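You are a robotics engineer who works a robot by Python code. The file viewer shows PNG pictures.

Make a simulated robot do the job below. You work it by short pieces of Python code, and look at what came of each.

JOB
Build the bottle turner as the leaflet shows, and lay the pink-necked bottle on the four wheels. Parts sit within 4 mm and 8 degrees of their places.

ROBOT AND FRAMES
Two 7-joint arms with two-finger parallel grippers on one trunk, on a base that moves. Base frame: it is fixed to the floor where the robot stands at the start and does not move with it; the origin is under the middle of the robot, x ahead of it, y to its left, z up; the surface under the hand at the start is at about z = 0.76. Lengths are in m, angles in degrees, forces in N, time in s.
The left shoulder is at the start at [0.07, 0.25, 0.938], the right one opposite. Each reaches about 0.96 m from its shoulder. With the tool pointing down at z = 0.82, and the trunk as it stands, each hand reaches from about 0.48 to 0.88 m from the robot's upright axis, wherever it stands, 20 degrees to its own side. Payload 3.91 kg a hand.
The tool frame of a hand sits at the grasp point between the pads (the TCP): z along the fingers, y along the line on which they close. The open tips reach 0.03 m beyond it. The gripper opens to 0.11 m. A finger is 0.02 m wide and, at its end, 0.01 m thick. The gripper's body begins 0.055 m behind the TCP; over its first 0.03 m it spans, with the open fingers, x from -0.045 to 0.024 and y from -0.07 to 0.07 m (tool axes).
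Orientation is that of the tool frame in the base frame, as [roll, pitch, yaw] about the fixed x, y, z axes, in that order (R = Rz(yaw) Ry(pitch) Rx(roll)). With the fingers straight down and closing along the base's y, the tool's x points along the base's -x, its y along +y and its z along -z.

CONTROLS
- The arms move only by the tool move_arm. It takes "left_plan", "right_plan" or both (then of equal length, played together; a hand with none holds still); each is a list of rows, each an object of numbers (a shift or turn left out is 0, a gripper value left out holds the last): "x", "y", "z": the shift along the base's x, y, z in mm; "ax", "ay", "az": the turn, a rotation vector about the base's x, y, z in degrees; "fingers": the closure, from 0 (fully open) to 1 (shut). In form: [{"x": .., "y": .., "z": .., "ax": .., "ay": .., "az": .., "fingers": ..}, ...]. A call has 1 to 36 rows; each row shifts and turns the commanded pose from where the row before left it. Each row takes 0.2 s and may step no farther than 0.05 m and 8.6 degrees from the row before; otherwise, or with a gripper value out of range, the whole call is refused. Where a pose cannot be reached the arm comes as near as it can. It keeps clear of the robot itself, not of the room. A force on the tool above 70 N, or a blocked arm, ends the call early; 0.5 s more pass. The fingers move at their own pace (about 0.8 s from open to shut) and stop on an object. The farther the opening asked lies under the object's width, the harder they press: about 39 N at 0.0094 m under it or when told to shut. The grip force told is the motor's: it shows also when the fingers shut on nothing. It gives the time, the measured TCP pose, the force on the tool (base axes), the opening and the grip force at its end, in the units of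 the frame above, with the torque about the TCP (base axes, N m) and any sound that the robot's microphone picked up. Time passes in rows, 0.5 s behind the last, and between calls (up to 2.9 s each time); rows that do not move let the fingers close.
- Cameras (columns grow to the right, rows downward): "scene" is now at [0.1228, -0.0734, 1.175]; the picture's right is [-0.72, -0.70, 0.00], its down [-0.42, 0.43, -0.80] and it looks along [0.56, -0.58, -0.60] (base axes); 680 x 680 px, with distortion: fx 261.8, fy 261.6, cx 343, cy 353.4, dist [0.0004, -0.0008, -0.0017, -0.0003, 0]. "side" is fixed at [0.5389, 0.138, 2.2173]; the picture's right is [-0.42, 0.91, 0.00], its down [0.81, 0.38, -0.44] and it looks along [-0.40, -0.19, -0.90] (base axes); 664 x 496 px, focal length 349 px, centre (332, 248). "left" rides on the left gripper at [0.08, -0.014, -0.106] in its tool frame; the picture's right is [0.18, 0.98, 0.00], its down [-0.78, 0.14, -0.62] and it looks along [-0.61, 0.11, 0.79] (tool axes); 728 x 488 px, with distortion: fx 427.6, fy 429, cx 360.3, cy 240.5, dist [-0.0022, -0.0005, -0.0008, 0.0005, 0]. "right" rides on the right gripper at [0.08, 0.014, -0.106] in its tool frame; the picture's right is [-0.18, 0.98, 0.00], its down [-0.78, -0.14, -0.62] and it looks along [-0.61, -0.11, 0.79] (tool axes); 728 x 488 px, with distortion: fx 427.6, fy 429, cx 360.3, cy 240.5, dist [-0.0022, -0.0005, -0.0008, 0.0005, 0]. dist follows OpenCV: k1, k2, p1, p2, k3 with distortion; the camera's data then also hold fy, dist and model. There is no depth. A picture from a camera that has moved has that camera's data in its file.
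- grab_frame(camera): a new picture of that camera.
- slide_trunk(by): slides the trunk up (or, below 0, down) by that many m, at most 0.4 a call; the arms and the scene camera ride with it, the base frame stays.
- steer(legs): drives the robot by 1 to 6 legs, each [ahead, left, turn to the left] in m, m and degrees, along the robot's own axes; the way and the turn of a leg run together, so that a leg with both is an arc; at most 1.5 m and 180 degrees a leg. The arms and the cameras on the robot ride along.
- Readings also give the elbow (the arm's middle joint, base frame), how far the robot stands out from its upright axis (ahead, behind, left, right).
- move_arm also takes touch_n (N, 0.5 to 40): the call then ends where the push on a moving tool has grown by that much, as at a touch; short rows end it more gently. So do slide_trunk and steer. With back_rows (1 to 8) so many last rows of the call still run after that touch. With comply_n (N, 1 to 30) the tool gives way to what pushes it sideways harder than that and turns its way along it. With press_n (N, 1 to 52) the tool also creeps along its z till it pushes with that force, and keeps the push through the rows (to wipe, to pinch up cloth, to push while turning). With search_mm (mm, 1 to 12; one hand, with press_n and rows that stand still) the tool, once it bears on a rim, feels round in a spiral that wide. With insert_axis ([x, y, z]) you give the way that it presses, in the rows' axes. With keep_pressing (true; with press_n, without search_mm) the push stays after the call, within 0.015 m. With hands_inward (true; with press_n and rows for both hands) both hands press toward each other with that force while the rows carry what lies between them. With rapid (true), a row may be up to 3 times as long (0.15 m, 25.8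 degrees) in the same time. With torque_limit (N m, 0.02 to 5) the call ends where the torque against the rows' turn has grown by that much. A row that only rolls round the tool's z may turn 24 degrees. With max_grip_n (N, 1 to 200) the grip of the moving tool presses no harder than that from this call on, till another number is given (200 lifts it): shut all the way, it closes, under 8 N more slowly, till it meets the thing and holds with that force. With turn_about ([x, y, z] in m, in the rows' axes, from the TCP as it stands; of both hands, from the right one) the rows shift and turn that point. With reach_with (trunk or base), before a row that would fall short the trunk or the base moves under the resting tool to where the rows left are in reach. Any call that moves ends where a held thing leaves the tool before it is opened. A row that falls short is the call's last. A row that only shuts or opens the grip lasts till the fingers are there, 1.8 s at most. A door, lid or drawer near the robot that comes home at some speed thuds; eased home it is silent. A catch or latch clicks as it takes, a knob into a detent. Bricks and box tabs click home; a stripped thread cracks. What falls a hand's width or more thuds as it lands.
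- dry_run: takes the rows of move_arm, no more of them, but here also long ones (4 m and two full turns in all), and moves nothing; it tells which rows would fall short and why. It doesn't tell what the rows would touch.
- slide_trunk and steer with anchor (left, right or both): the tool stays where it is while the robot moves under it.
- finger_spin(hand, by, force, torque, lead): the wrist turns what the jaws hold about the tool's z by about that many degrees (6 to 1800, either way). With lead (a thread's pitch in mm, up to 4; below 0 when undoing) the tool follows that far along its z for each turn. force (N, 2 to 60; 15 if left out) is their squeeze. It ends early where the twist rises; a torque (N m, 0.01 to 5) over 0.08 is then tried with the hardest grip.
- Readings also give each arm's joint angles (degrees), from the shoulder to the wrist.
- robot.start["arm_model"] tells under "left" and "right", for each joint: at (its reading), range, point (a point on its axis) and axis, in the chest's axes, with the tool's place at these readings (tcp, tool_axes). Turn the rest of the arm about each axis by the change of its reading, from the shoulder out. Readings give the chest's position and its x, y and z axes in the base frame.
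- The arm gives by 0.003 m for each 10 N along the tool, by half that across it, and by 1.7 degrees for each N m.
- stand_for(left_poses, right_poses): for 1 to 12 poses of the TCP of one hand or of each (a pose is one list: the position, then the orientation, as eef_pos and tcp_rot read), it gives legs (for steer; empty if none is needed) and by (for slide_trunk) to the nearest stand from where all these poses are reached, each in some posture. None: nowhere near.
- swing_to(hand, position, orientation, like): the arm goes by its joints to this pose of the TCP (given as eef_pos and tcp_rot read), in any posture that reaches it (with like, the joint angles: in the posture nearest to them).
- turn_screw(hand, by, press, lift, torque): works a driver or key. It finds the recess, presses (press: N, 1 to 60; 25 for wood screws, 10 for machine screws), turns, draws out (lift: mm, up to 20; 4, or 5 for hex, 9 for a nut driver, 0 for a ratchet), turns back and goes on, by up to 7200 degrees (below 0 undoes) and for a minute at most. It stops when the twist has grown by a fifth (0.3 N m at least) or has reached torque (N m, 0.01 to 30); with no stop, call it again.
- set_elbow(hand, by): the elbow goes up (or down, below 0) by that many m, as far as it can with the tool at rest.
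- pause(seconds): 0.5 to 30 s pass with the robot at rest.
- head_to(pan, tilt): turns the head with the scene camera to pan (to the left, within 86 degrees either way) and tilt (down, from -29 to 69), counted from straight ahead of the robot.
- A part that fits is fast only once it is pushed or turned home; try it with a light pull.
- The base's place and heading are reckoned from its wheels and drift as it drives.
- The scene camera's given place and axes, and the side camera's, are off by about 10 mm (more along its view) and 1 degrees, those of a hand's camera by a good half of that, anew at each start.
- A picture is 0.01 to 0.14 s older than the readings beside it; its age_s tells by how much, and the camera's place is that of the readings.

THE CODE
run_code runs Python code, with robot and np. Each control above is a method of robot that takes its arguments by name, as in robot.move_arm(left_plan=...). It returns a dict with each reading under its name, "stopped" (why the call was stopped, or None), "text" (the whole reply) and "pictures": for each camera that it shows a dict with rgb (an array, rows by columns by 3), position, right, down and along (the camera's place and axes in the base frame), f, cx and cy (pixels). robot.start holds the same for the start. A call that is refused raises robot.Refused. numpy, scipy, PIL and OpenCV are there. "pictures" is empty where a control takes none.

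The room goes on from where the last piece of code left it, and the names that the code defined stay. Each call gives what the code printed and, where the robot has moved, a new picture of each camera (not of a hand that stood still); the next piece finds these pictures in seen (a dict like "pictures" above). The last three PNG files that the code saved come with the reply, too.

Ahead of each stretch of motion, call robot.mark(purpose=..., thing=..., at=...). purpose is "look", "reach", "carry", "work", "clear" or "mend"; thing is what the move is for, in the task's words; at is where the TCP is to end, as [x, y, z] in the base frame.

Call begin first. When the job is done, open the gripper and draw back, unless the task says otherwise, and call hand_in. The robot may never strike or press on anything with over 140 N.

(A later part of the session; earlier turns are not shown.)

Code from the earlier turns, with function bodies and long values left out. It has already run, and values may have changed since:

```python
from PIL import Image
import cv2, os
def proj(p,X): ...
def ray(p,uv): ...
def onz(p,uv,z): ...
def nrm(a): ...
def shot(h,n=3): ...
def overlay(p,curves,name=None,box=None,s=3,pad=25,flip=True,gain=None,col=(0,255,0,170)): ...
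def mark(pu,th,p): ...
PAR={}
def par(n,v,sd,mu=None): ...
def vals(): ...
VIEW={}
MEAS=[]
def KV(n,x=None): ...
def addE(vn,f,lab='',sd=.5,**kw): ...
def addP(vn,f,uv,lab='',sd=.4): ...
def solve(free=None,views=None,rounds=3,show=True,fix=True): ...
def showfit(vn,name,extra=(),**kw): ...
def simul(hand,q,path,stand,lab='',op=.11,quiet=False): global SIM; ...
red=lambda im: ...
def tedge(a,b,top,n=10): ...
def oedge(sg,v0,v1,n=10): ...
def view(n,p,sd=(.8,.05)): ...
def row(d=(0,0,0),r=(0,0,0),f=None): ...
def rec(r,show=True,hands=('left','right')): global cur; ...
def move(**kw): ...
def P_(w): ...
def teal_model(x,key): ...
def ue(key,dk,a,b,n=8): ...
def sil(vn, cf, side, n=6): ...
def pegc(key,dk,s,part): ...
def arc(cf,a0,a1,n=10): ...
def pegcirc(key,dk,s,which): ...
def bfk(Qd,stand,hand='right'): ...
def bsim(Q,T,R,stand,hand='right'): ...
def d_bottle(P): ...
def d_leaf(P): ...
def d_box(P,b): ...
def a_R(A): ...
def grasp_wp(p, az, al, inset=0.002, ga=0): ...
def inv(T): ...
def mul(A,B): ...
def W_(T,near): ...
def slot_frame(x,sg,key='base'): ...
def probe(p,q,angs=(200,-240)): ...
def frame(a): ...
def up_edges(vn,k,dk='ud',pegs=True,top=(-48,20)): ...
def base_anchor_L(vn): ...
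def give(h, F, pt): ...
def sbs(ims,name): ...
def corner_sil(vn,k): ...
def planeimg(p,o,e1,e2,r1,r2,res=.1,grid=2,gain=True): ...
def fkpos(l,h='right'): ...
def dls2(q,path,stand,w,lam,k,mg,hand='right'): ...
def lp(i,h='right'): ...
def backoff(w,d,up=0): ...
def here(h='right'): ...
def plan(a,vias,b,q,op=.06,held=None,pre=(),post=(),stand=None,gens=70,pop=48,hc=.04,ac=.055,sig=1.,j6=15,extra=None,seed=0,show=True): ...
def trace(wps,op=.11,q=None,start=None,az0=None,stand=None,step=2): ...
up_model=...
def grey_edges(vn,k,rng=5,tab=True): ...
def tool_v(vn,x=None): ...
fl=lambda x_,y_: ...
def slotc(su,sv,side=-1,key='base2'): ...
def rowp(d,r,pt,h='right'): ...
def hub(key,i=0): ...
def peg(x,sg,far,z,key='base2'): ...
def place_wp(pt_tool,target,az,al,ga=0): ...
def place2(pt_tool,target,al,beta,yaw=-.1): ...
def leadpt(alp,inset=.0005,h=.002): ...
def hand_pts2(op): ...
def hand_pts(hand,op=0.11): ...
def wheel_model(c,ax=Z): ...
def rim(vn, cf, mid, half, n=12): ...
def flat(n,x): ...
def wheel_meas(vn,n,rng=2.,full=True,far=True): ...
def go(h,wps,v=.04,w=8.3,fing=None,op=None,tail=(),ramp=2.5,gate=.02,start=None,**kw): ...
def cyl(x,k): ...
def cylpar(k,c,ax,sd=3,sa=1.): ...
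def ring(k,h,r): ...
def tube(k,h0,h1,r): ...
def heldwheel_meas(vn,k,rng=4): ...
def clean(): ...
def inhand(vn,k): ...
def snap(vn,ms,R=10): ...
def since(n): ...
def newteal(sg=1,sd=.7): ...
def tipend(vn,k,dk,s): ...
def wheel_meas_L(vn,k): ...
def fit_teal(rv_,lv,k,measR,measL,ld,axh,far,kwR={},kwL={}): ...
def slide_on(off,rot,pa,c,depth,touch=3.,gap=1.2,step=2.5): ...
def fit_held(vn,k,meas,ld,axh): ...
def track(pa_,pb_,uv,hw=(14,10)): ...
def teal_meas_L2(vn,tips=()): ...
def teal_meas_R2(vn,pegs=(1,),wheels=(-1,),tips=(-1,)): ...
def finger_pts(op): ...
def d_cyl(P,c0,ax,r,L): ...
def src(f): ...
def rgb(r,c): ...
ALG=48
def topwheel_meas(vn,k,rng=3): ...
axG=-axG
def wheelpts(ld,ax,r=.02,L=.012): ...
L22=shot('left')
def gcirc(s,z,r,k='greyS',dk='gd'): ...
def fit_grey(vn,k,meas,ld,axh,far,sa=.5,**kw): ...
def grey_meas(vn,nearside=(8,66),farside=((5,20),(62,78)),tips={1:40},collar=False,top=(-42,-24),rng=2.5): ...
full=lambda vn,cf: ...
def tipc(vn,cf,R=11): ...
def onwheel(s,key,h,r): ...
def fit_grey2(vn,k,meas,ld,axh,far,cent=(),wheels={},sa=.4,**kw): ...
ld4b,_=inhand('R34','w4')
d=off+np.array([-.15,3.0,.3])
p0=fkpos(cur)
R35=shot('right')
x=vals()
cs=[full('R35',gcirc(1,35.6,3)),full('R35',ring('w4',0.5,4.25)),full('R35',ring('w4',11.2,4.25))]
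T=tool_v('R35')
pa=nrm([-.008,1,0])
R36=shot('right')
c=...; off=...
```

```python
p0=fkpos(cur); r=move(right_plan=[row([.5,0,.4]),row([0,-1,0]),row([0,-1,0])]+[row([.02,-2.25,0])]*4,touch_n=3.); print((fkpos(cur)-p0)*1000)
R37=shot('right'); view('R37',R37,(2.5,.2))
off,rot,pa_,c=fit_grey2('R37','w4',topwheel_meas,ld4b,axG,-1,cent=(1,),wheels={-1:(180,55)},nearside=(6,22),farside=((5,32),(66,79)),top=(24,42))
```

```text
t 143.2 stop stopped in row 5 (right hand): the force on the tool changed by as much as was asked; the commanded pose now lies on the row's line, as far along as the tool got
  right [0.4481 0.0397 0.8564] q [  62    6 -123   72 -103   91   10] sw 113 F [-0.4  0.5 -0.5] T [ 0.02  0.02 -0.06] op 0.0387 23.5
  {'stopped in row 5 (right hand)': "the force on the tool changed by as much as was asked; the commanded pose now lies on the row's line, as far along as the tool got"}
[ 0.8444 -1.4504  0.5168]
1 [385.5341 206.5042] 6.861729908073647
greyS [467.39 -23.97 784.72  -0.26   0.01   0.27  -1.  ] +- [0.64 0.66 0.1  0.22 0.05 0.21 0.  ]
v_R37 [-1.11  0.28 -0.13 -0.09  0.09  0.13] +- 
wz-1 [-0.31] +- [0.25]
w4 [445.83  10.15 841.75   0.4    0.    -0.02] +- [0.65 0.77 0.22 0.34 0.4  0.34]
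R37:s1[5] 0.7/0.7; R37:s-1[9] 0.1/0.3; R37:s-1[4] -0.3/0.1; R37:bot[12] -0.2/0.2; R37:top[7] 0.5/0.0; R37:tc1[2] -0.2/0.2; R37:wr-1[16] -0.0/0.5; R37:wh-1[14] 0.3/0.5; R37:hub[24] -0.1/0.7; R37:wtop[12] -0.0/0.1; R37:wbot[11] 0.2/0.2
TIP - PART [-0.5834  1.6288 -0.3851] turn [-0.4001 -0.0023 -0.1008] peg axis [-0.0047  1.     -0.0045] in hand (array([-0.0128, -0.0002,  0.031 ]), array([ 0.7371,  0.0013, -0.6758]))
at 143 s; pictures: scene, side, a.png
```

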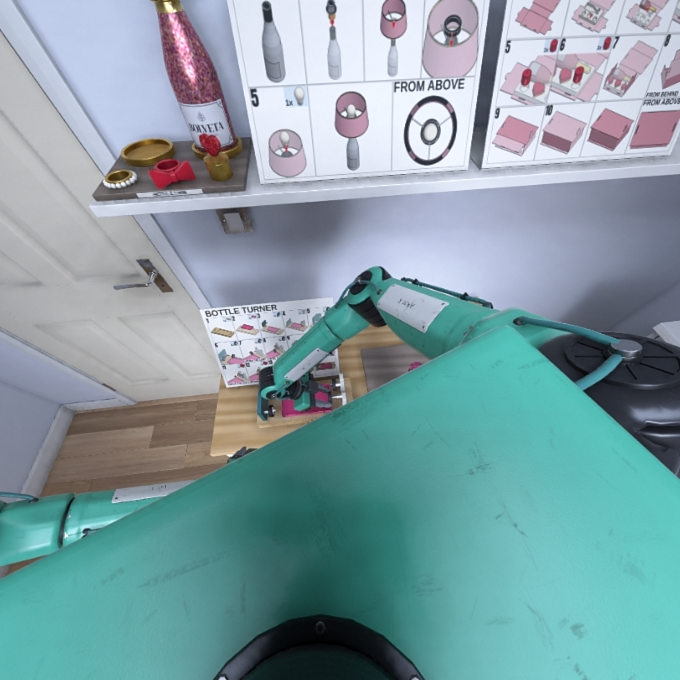

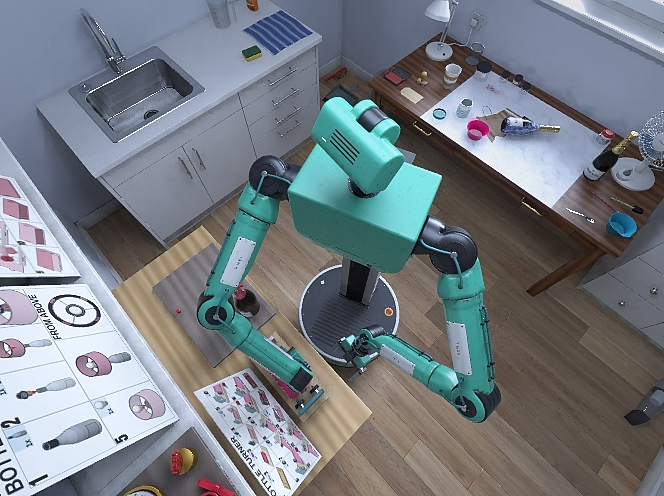

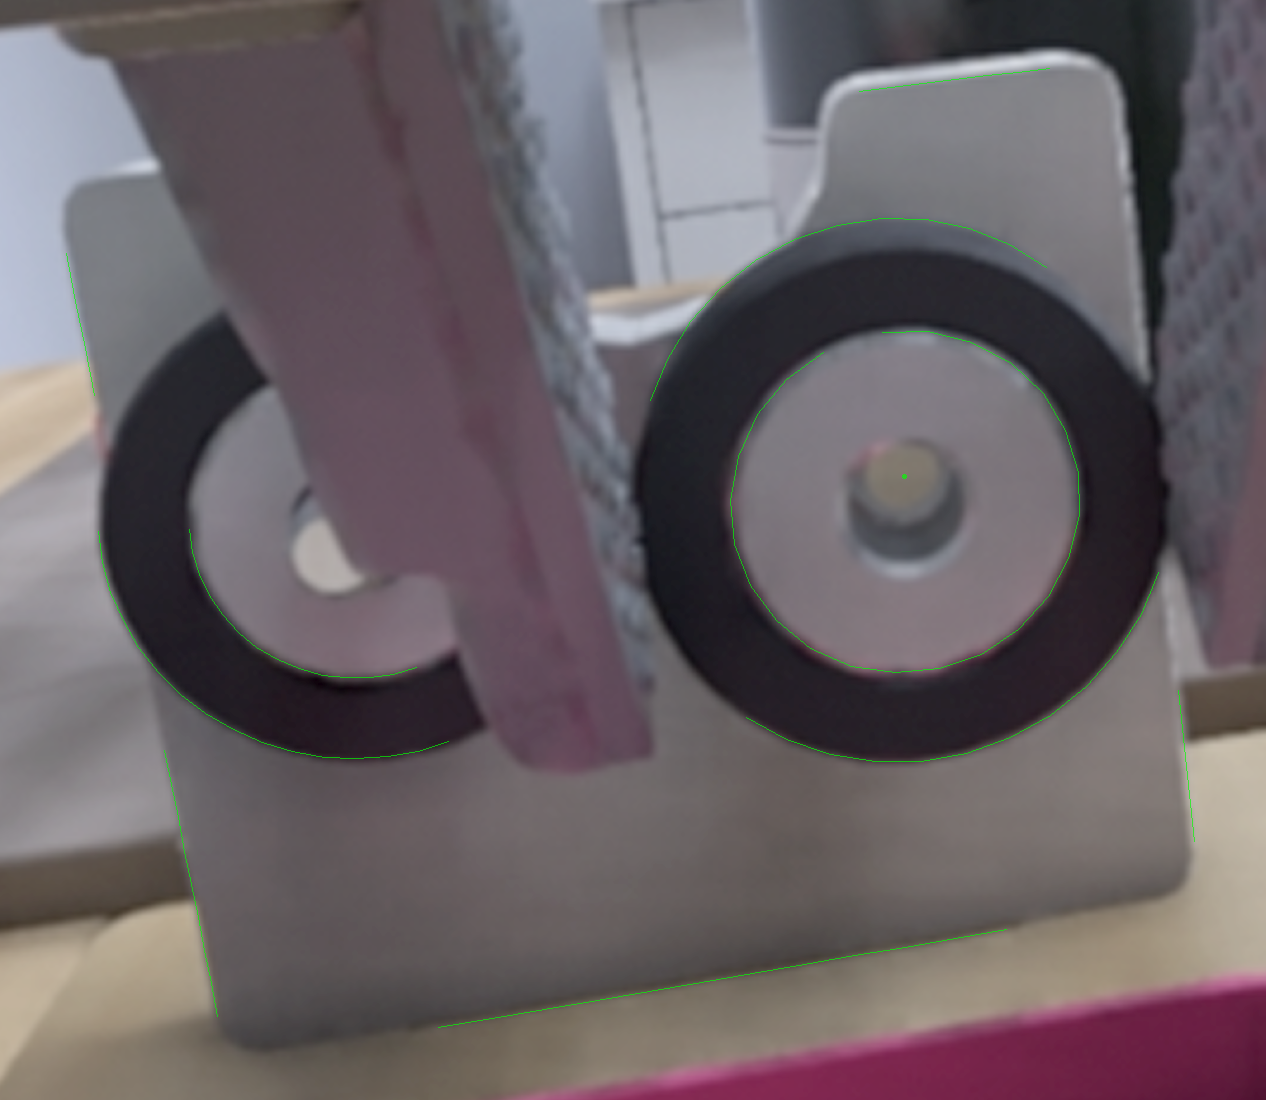

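```python
p0=fkpos(cur); r=move(right_plan=[row([-.25,-1.2,-.25])]+[row([.0,-2.35,0])]*4,touch_n=4.); print((fkpos(cur)-p0)*1000)
R38=shot('right'); view('R38',R38,(2.5,.2))
off,rot,pa_,c=fit_grey2('R38','w4',topwheel_meas,ld4b,axG,-1,cent=(1,),wheels={-1:(180,55)},nearside=(6,22),farside=((5,32),(66,79)),top=(24,42))
```

```text
t 144.5 stop stopped in row 4 (right hand): the force on the tool changed by as much as was asked; the commanded pose now lies on the row's line, as far along as the tool got
  right [0.4467 0.038  0.8555] q [  62    7 -123   73 -103   91   10] sw 113 F [ 0.  -0.3 -0.2] T [-0.02 -0.02  0.  ] op 0.0387 22.4
  {'stopped in row 4 (right hand)': "the force on the tool changed by as much as was asked; the commanded pose now lies on the row's line, as far along as the tool got"}
[-1.2891 -2.3919 -0.1528]
1 [387.3091 204.8945] 7.396587840878997
greyS [467.44 -24.   784.72  -0.09   0.01   0.42  -1.  ] +- [0.63 0.66 0.1  0.22 0.05 0.21 0.  ]
v_R38 [-0.94 -0.47  0.01 -0.05 -0.02  0.22] +- 
wz-1 [-0.27] +- [0.24]
w4 [445.     7.94 841.9    0.4    0.     0.05] +- [0.65 0.77 0.22 0.34 0.4  0.33]
R38:s1[5] 0.8/0.8; R38:s-1[9] 0.1/0.2; R38:s-1[4] -0.2/0.1; R38:bot[12] -0.1/0.2; R38:top[7] 0.4/0.1; R38:tc1[2] -0.2/0.2; R38:wr-1[16] -0.1/0.5; R38:wh-1[14] 0.5/0.6; R38:hub[24] -0.1/0.7; R38:wtop[12] -0.0/0.1; R38:wbot[11] 0.3/0.5
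TIP - PART [ 0.2045  3.5906 -0.4292] turn [-0.2358 -0.0018 -0.018 ] peg axis [-0.0073  1.     -0.0015] in hand (array([-0.0128, -0.0002,  0.0309]), array([ 0.7376, -0.0019, -0.6753]))
at 144 s; pictures: scene, side, a.png
```

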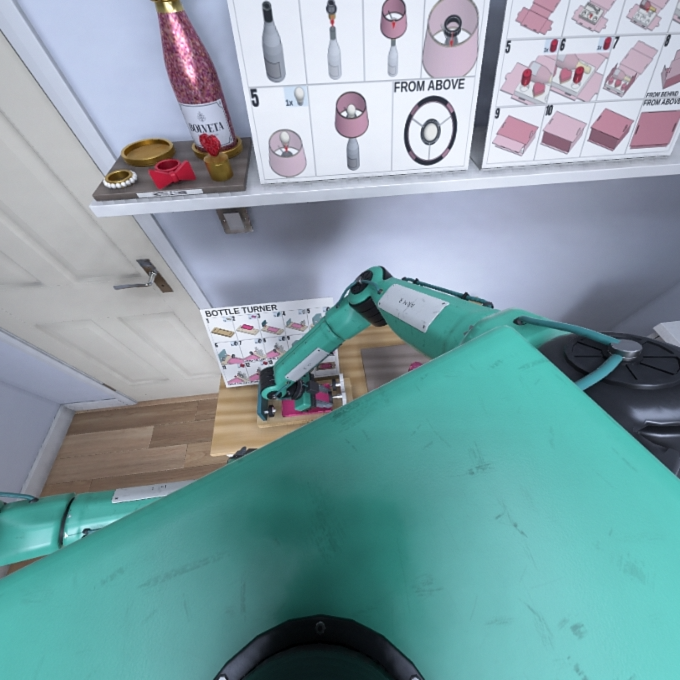

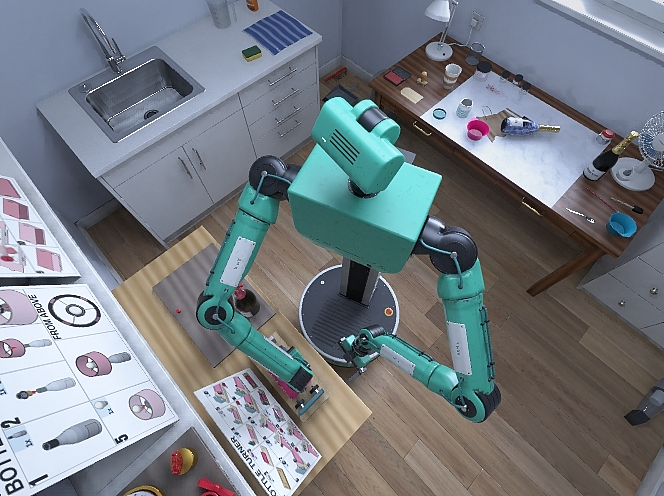

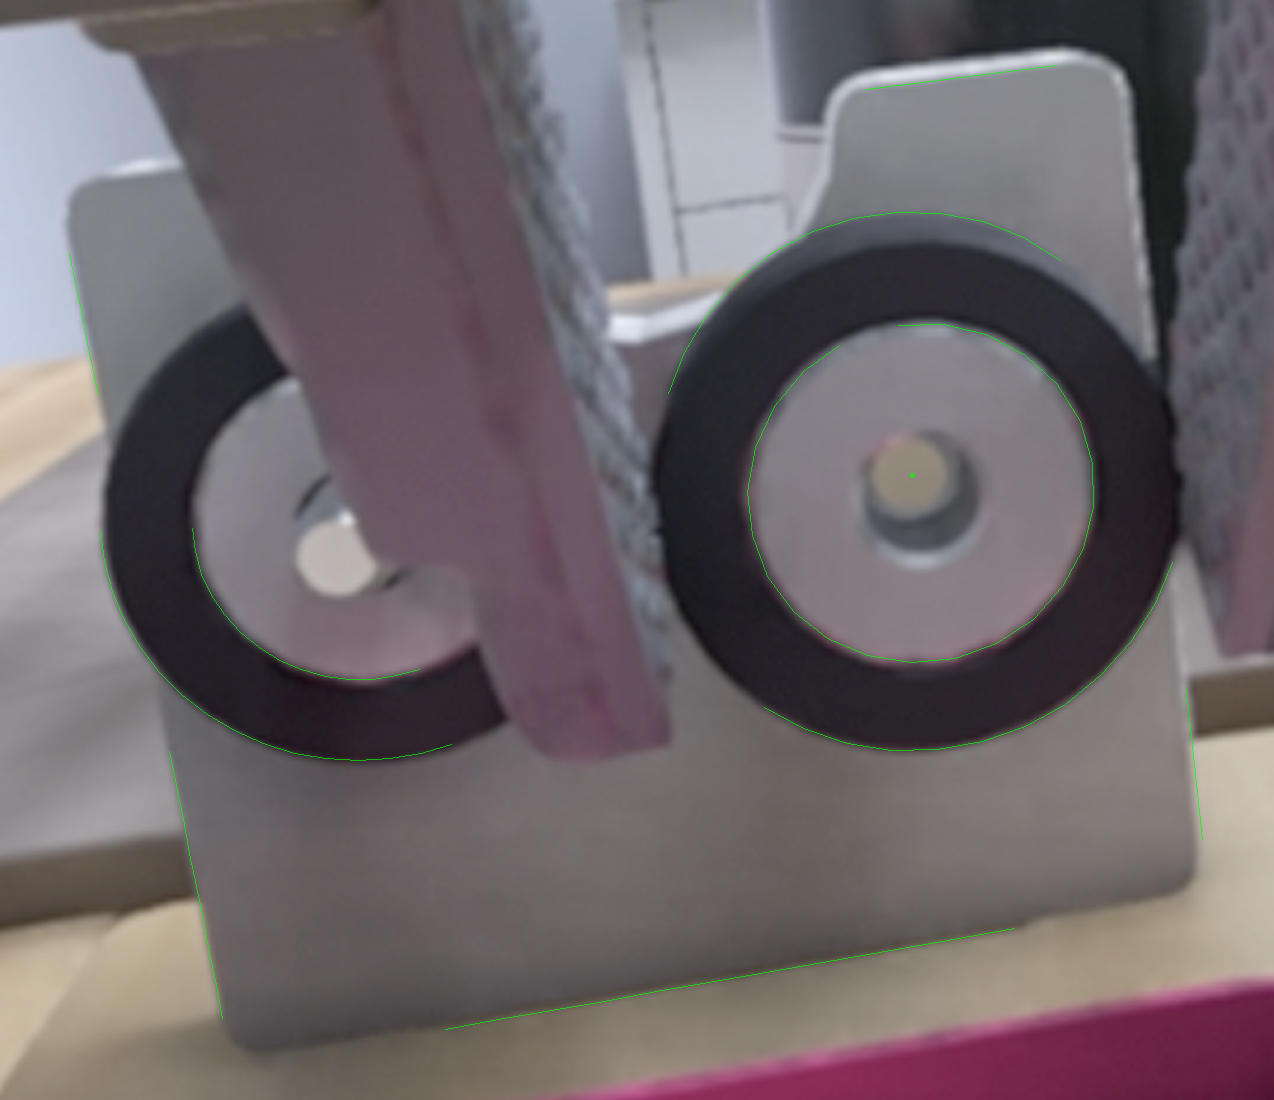

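```python
p0=fkpos(cur); r=move(right_plan=[row([.03,-1.7,0])]*5,touch_n=7.); print((fkpos(cur)-p0)*1000)
R39=shot('right'); view('R39',R39,(2.5,.2)); L23=shot('left')
off,rot,pa_,c=fit_grey2('R39','w4',topwheel_meas,ld4b,axG,-1,cent=(1,),wheels={-1:(180,55)},nearside=(6,22),farside=((5,32),(66,79)),top=(24,42))
print([track(L22,L23,uv) for uv in [(303,172),(432,168)]])
```

```text
t 145.9 stop None
  right [0.4467 0.0314 0.857 ] q [  62    8 -124   74 -103   91   11] sw 114 F [-0.4  1.4  2.9] T [-0.04 -0.03  0.03] op 0.0387 22.3
[ 1.0939 -6.5395  0.323 ]
1 [384.5942 201.2657] 7.987816765896727
greyS [467.5  -24.15 784.72   0.27   0.01   0.42  -1.  ] +- [0.63 0.66 0.1  0.22 0.05 0.21 0.  ]
v_R39 [-1.45 -0.2  -0.99 -0.09  0.01  0.09] +- 
wz-1 [0.09] +- [0.22]
w4 [445.55   0.32 841.72   0.45   0.     0.02] +- [0.65 0.76 0.2  0.34 0.4  0.33]
R39:s1[5] 1.1/0.8; R39:s-1[9] 0.1/0.3; R39:s-1[4] -0.1/0.1; R39:bot[12] -0.1/0.2; R39:top[7] 0.2/0.1; R39:tc1[2] -0.1/0.1; R39:wr-1[16] -0.2/0.3; R39:wh-1[14] 0.7/0.7; R39:hub[24] -0.1/0.5; R39:wtop[12] -0.0/0.1; R39:wbot[9] 0.4/0.2
TIP - PART [-0.2863 10.7096 -0.0347] turn [ 0.1435  0.0014 -0.0653] peg axis [-0.0073  1.      0.0047] in hand (array([-0.0127, -0.0001,  0.0309]), array([ 0.7366, -0.0006, -0.6763]))
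[(array([-0.3652,  0.114 ]), 0.9898387245946181), (array([-0.4325,  0.2907]), 0.9243246518868757)]
at 146 s; pictures: scene, right, side, a.png
```

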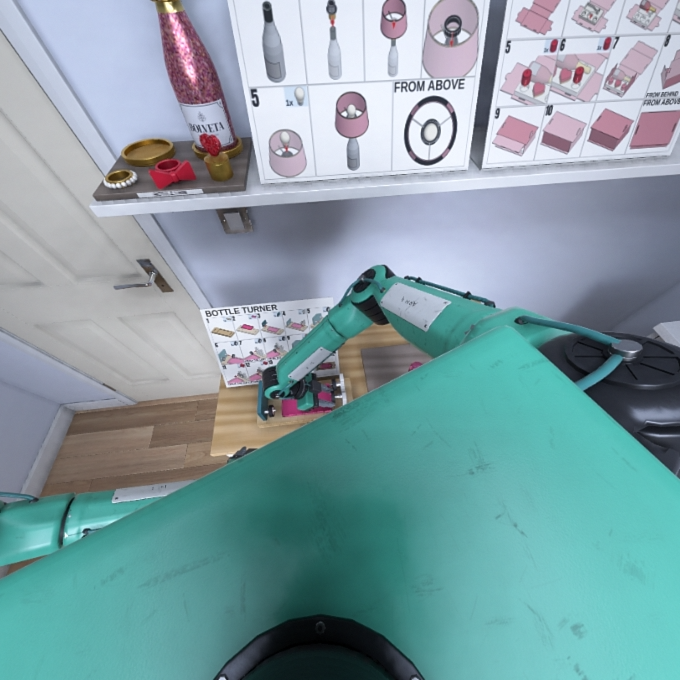

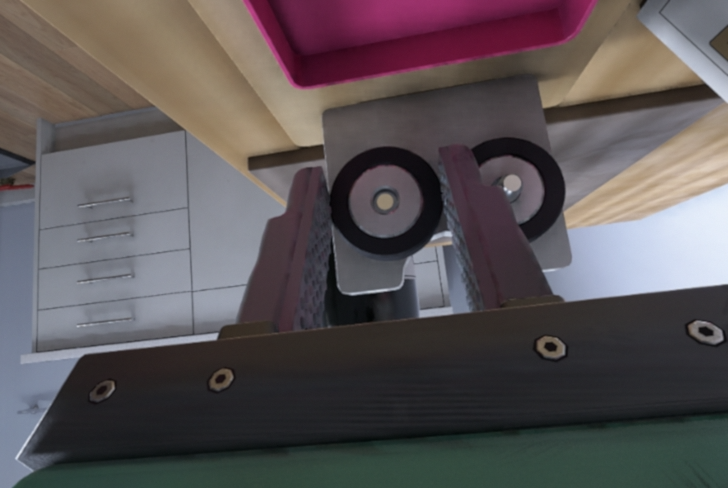

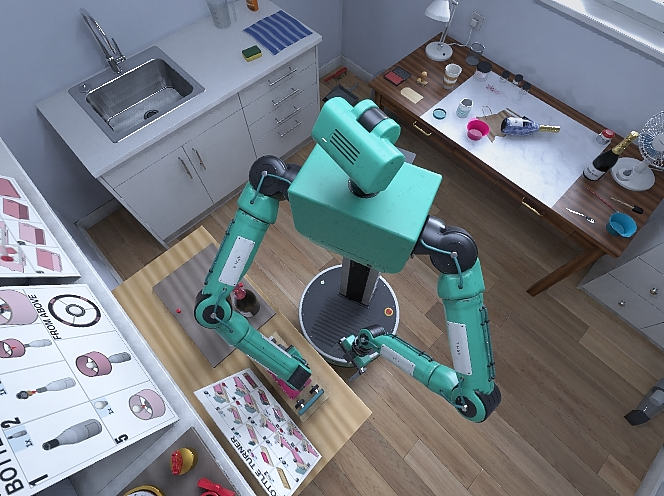

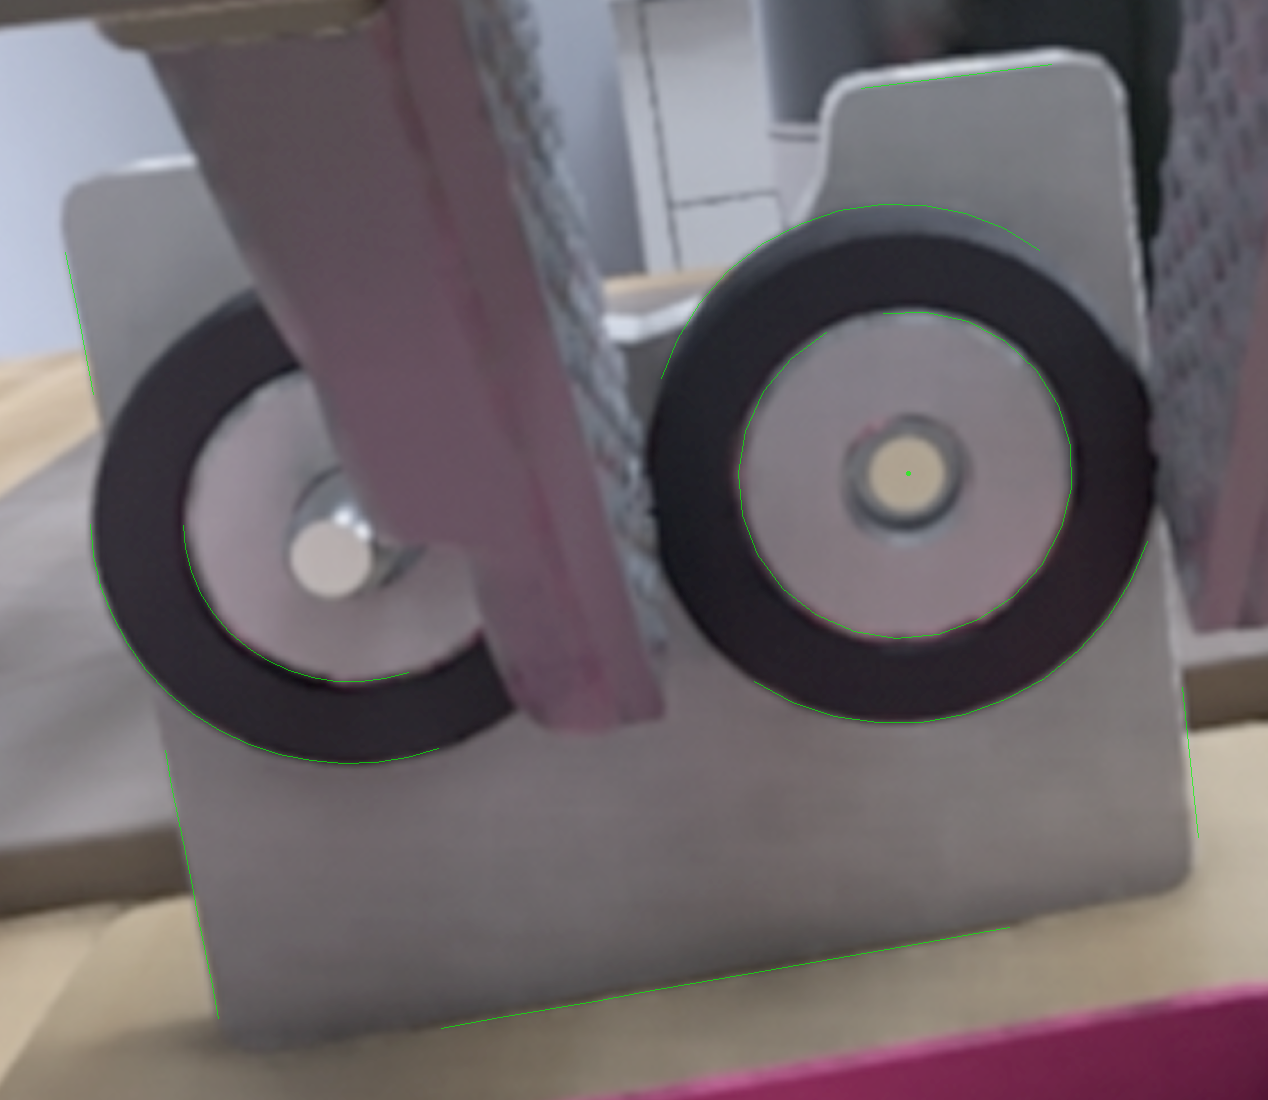

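```python
x=vals(); mark('work','push the fourth wheel home',place2(np.array([-.0096,0,.0297]),gcirc(1,25.4,3)(x)[0],ALG-90,0))
r=move(right_plan=[row(f=.58),row([0,6.5,.8]),row([0,6.5,.8]),row(),row(f=.83)]); HELD=None
R40=shot('right'); view('R40',R40,(2.5,.2))
Image.fromarray(R40['rgb']).rotate(180).crop((140,150,500,430)).resize((1260,980),Image.LANCZOS).save('b.png')
```

```text
t 148.3 stop None
  right [0.4469 0.0435 0.8563] q [  62    6 -123   72 -103   92   10] sw 113 F [-0.  0. -0.] T [ 0.01  0.04 -0.01] op 0.0186 0.0
at 148 s; pictures: scene, right, side, b.png
```

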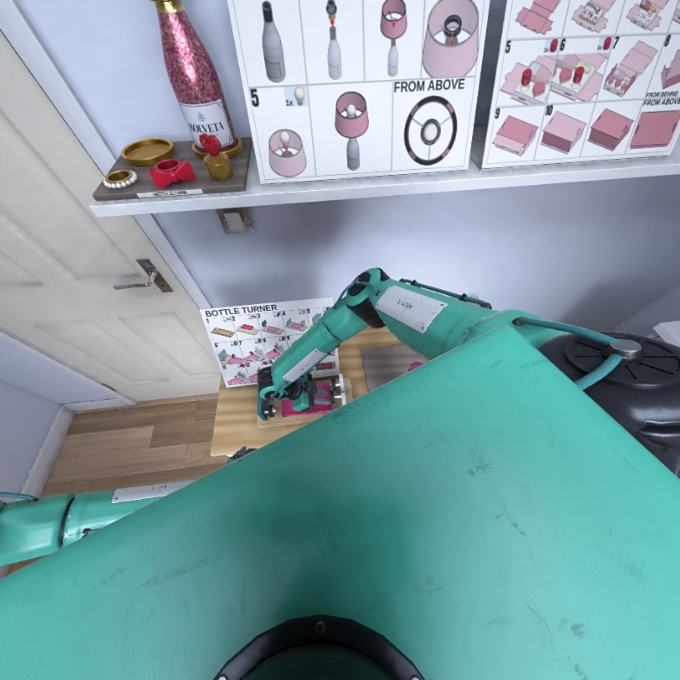

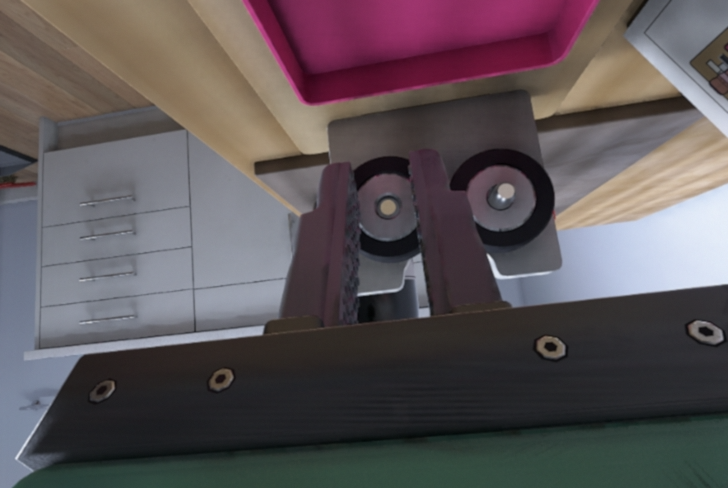

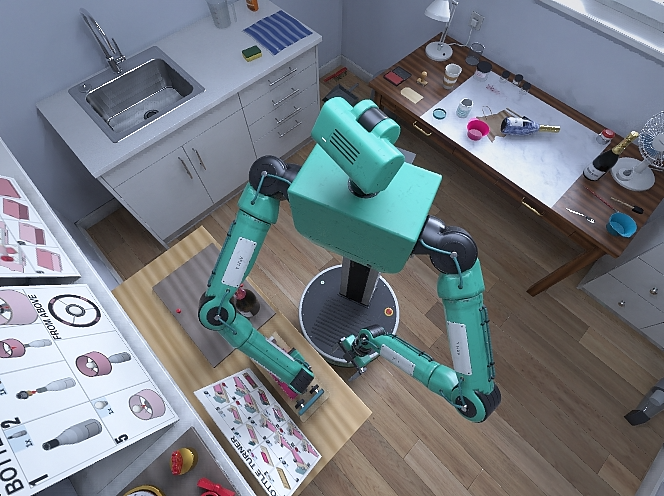

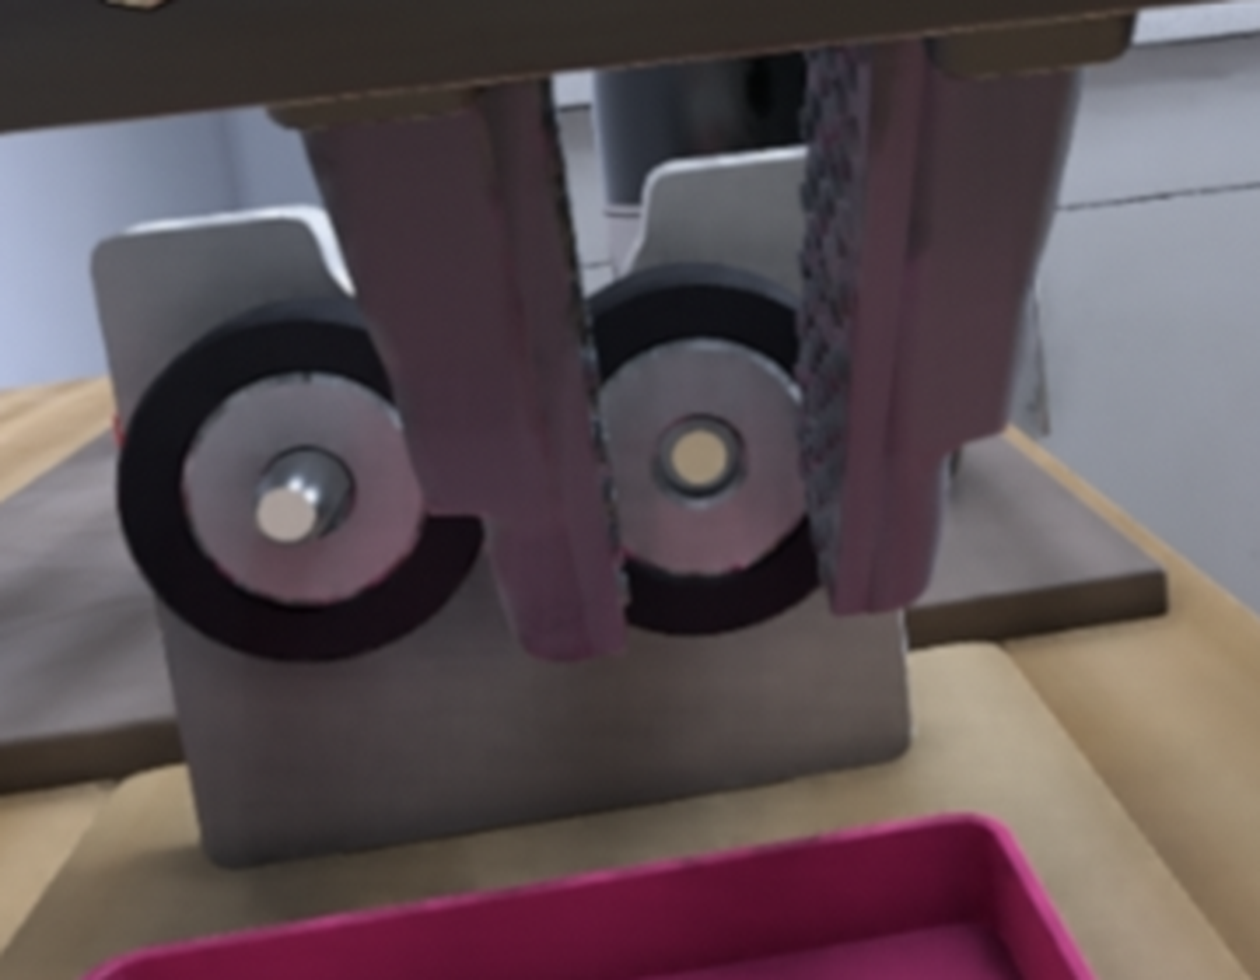

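```python
fit_grey2('R40',None,None,None,None,-1,cent=(1,-1),wheels={-1:(180,70)},nearside=(5,12),farside=((5,32),(66,79)),top=(-42,-24))
x=vals(); T=tool_v('R40'); d=(gcirc(1,25.4,3)(x)[0]-(T[0]+T[1]@[-.0096,0,.0297]))*1000; print(d)
assert 11<-d[1]<17 and abs(d[0])<2 and abs(d[2])<3
d[1]-=1.2; p0=fkpos(cur)
r=move(right_plan=[row([d[0],d[1]/6,d[2]])]+[row([0,d[1]/6,0])]*5,touch_n=3.); print((fkpos(cur)-p0)*1000)
R41=shot('right'); view('R41',R41,(2.5,.2))
fit_grey2('R41',None,None,None,None,-1,cent=(1,-1),wheels={-1:(180,70),1:(165,14)},nearside=(5,12),farside=((5,32),(66,79)),top=(-42,-24))
```

```text
1 [387.614  206.8288] 7.472279739122669
-1 [505.6118 189.5956] 8.251774949638566
greyS [467.48 -24.21 784.72  -0.5    0.01   0.37  -1.  ] +- [0.67 0.67 0.1  0.23 0.05 0.2  0.  ]
v_R40 [ 0.05  0.8  -0.96  0.07  0.04  0.14] +- 
wz-1 [0.32] +- [0.2]
R40:s1[4] -0.3/0.1; R40:s-1[9] 0.1/0.2; R40:s-1[4] 0.0/0.0; R40:bot[12] 0.2/0.2; R40:top[0] 0.0/0.0; R40:tc1[2] -0.2/0.2; R40:tc-1[2] 0.2/0.1; R40:wr-1[16] -0.1/0.3; R40:wh-1[14] 0.2/0.5
[ -0.1111 -15.9275   0.1106]
t 150.2 stop stopped in row 6 (right hand): the force on the tool changed by as much as was asked; the commanded pose now lies on the row's line, as far along as the tool got
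  right [0.4467 0.0286 0.8577] q [  62    8 -124   74 -103   91   10] sw 114 F [-0.1  1.1 -0.2] T [ 0.05  0.04 -0.04] op 0.0186 0.5
  {'stopped in row 6 (right hand)': "the force on the tool changed by as much as was asked; the commanded pose now lies on the row's line, as far along as the tool got"}
[  0.9686 -14.3645   0.8413]
1 [384.7923 205.0961] 7.9320754119385315
-1 [507.2159 184.8089] 8.008710387199292
greyS [467.61 -24.63 784.72   3.42   0.02   1.78  -1.  ] +- [0.67 0.67 0.1  0.25 0.05 0.21 0.  ]
v_R41 [-2.43  1.71 -5.44 -0.31 -0.28  0.46] +- 
wz-1 [-0.19] +- [0.29]
wz1 [0.92] +- [0.34]
R41:s1[0] 0.0/0.0; R41:s-1[8] 0.1/0.2; R41:s-1[4] -0.1/0.2; R41:bot[12] -1.0/0.9; R41:top[0] 0.0/0.0; R41:tc1[2] -0.5/0.0; R41:tc-1[2] 0.9/0.1; R41:wr-1[14] 0.2/1.4; R41:wh-1[10] -0.5/1.3; R41:wr1[16] -0.2/0.1; R41:wh1[14] 1.0/0.4
at 150 s; pictures: scene, right, side, a.png
```

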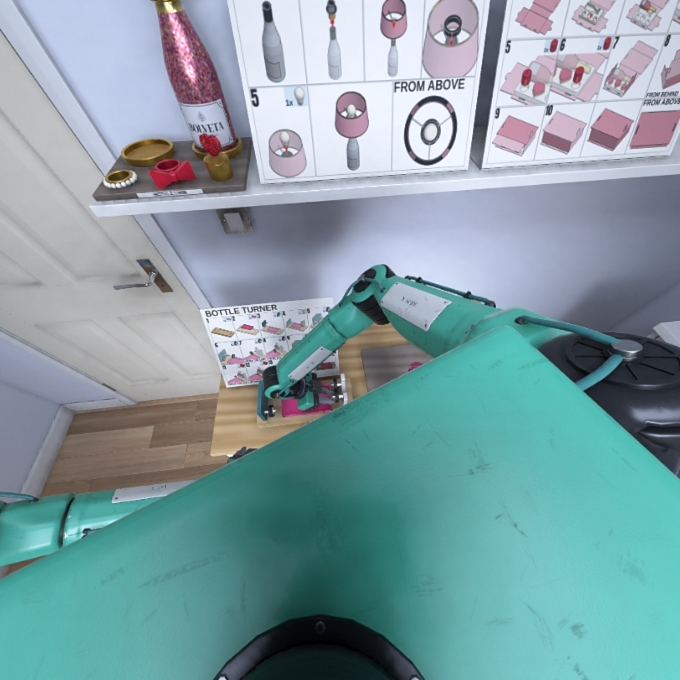

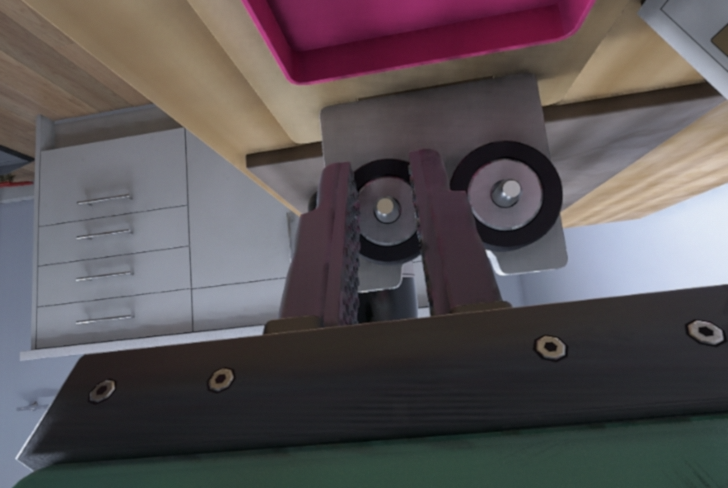

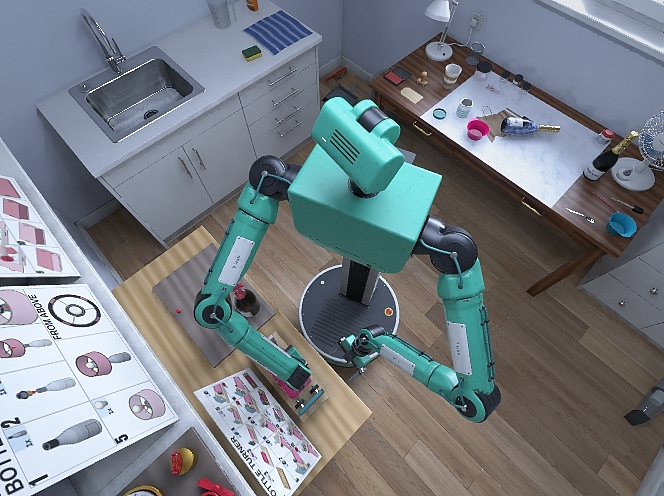

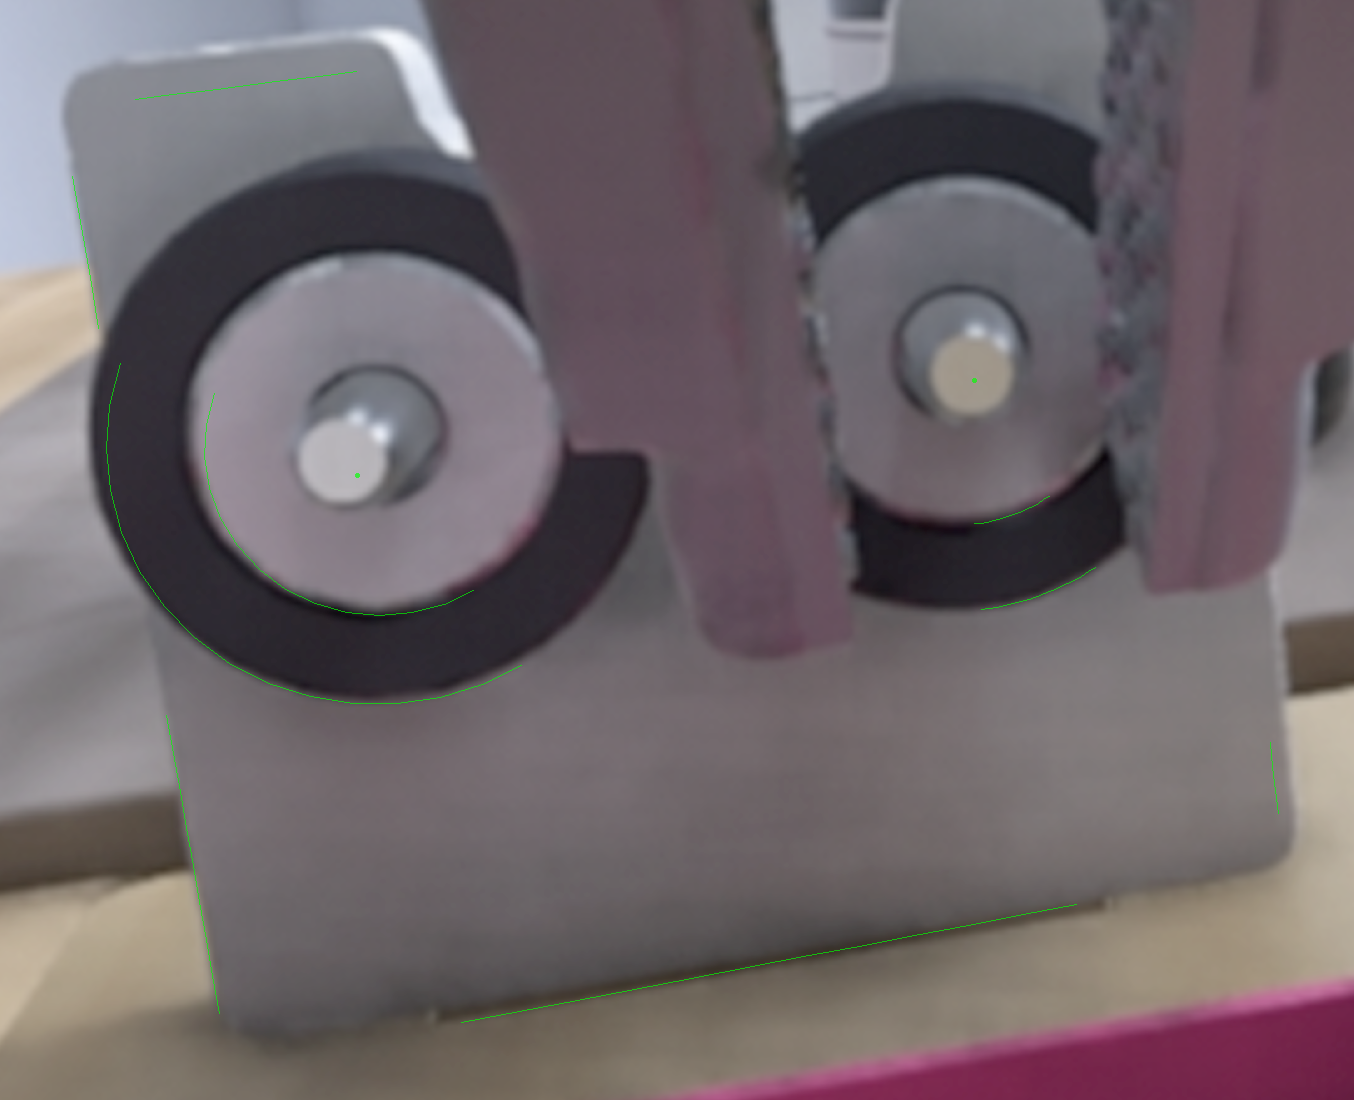

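```python
clean(); vn='R41'; view(vn,R41,(1.5,.2))
par('greyS',[467.5,-24.3,785.2,2.5,0,.3,-1],[.7,.7,.5,2,.3,.7,.001])
n=len(MEAS); grey_meas(vn,nearside=(5,18),farside=((5,32),(66,79)),top=(-42,-24),tips={},rng=3)
for s,(m,h) in {-1:(180,70),1:(172,14)}.items():
    key='wz%d'%s; par(key,[0.3],2); addE(vn,rim(vn,onwheel(s,key,11.7,19.7),m,h,16),'wr%d'%s,rng=3); addE(vn,rim(vn,onwheel(s,key,11.7,12.8),0,50,14),'wh%d'%s,rng=3,sd=.8); addE(vn,rim(vn,onwheel(s,key,11.7,12.8),180,30,14),'wh%d'%s,rng=3,sd=.8)
PAR['v_'+vn][0][:3]-=snap(vn,since(n),8)
addP(vn,lambda x:gcirc(1,35.6,3)(x)[0],(384.8,205.1),'tc',.25)
solve(free=['greyS','v_R41','wz1','wz-1'],views=[vn],rounds=5,fix=False); showfit(vn,'a.png',s=5,gain=.7,pad=15)
x=vals(); T=tool_v('R41'); print((onwheel(1,'wz1',12,1)(x)[0]-(T[0]+T[1]@[-.0096,0,.0297]))*1000)
```

```text
greyS [467.83 -24.2  785.15   2.96   0.06  -0.74  -1.  ] +- [0.64 0.64 0.48 0.22 0.18 0.23 0.  ]
v_R41 [-1.23  1.3   0.46 -0.05  0.   -0.01] +- 
wz1 [-0.69] +- [0.31]
wz-1 [-0.97] +- [0.26]
R41:s1[4] 2.2/0.7; R41:s-1[9] -0.1/0.2; R41:s-1[4] 0.1/0.1; R41:bot[12] -0.3/0.3; R41:top[7] 0.4/0.2; R41:wr-1[16] -0.3/0.7; R41:wh-1[14] -1.8/0.6; R41:wh-1[14] -0.1/0.6; R41:wr1[16] -0.1/0.2; R41:wh1[14] -0.7/1.1; R41:wh1[14] 0.1/0.3; R41:tc[2] -0.1/0.3
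[-0.7027 -2.8353  1.8809]
at 150 s; pictures: a.png
```

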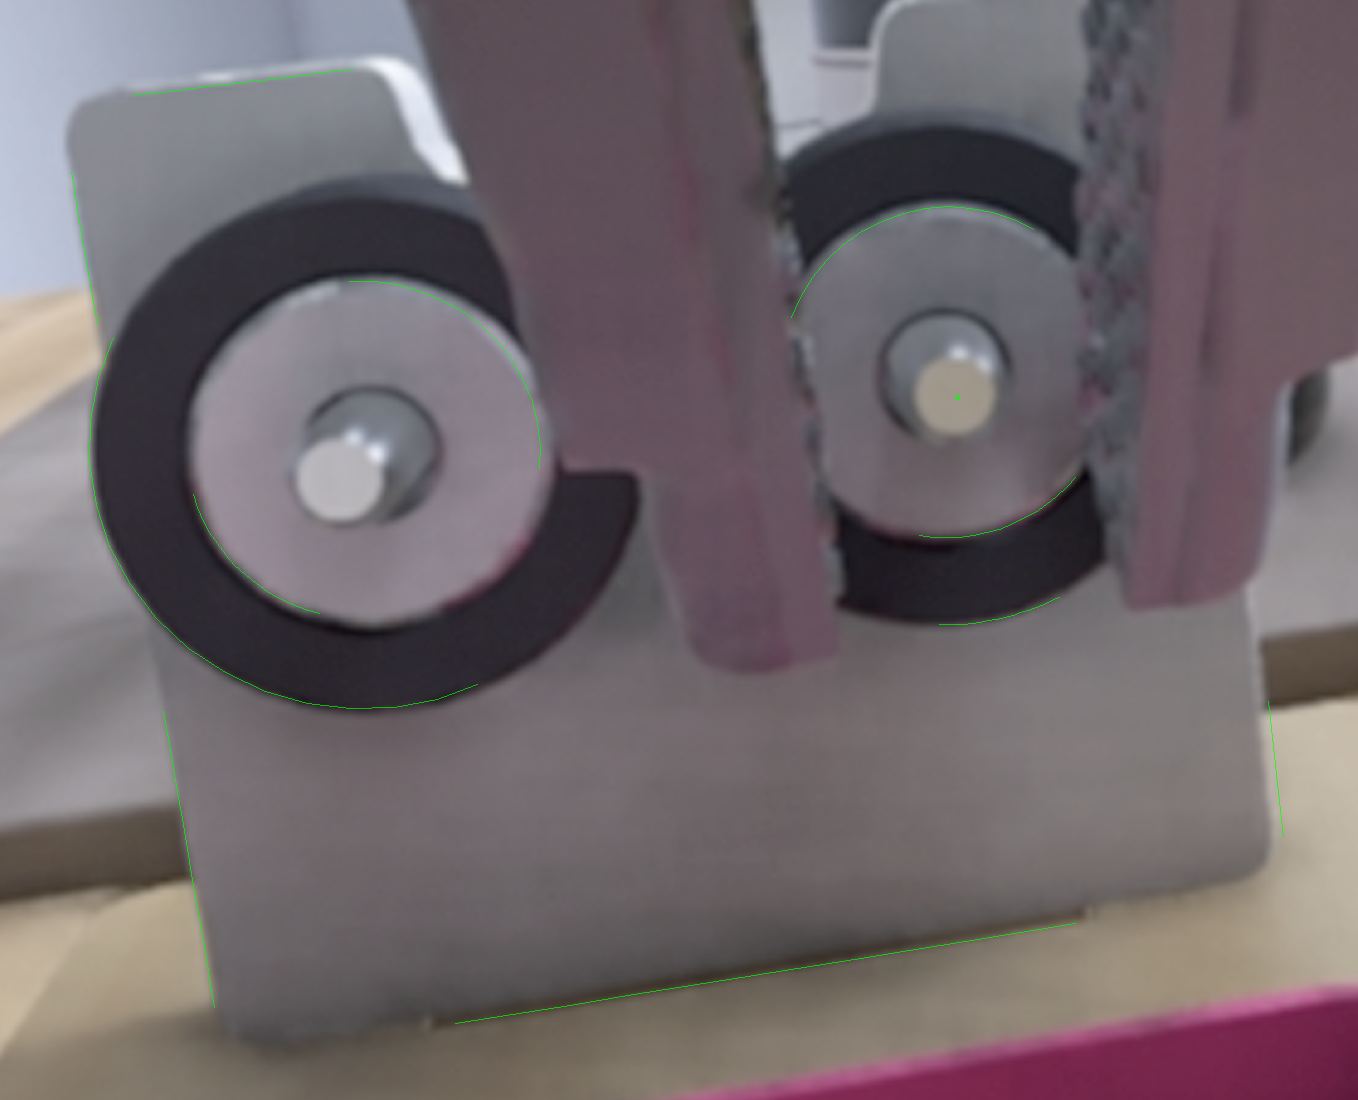

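```python
clean(); par('greyS',[467.5,-24.2,784.72,0,0,.3,-1],[.7,.7,.1,.7,.05,.4,.001])
def redblobs(p):
    im=p['rgb'].astype(int); m=((im[...,0]-im[...,1]>55)&(im[...,0]-im[...,2]>45)&(im[...,2]-im[...,1]<38)).astype(np.uint8); n,lb,stt,ce=cv2.connectedComponentsWithStats(m)
    return [(ce[i],stt[i,4]) for i in range(1,n) if stt[i,4]>25]
CAP0={'C1':(0.481,-0.156),'C2':(0.377,-0.319),'C3':(0.493,-0.379),'C4':(0.637,-0.408)}; seenin={k:[] for k in CAP0}
for vn in VIEW:
    if 'v_'+vn not in PAR or 'rgb' not in VIEW[vn]: continue
    p=KV(vn)
    for ce,ar in redblobs(p):
        X=onz(p,ce,.777)
        for k,v in CAP0.items():
            if np.hypot(*(X[:2]-v))<.02 and ray(p,ce)[2]<-.1: seenin[k].append(vn); print(k,vn,X[:2].round(4),ar,ce.round(),'elev %.0f'%np.degrees(np.arcsin(-nrm(ray(p,ce))[2])))
ims=[]
for k in CAP0:
    for vn in seenin[k][-3:]:
        uv=proj(KV(vn),np.r_[CAP0[k],.777]).astype(int); ims.append(overlay(KV(vn),[],box=(uv[0]-40,uv[1]-35,uv[0]+40,uv[1]+35),s=4,gain=.7))
sbs(ims[:4],'a.png'); sbs(ims[4:8],'b.png')
```

```text
C1 R0 [ 0.4848 -0.1539] 235 [505.   6.] elev 72
C4 R0 [ 0.637  -0.4064] 278 [202. 121.] elev 60
C4 R1 [ 0.6365 -0.407 ] 823 [533. 159.] elev 56
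C2 R4 [ 0.3714 -0.3167] 614 [149. 171.] elev 30
C2 R5 [ 0.3715 -0.3163] 1177 [ 78. 230.] elev 22
C3 R13 [ 0.4958 -0.37  ] 33 [539.   1.] elev 62
C3 R18 [ 0.4869 -0.3895] 411 [566. 119.] elev 12
C1 R18 [ 0.4657 -0.1562] 141 [186. 133.] elev 16
C3 R22 [ 0.4931 -0.3829] 1804 [550.  31.] elev 21
C1 R26 [ 0.4807 -0.155 ] 1010 [107. 244.] elev 50
C1 R27 [ 0.481  -0.1559] 1735 [ 29. 258.] elev 44
C4 R29 [ 0.643  -0.4217] 30 [519. 221.] elev 10
C4 R30 [ 0.6401 -0.4226] 109 [519. 217.] elev 10
C4 R31 [ 0.6409 -0.4232] 108 [519. 217.] elev 10
C1 R32 [ 0.48   -0.1545] 875 [243. 194.] elev 62
C1 R33 [ 0.4781 -0.1554] 1389 [194. 192.] elev 57
at 150 s; pictures: a.png, b.png
```

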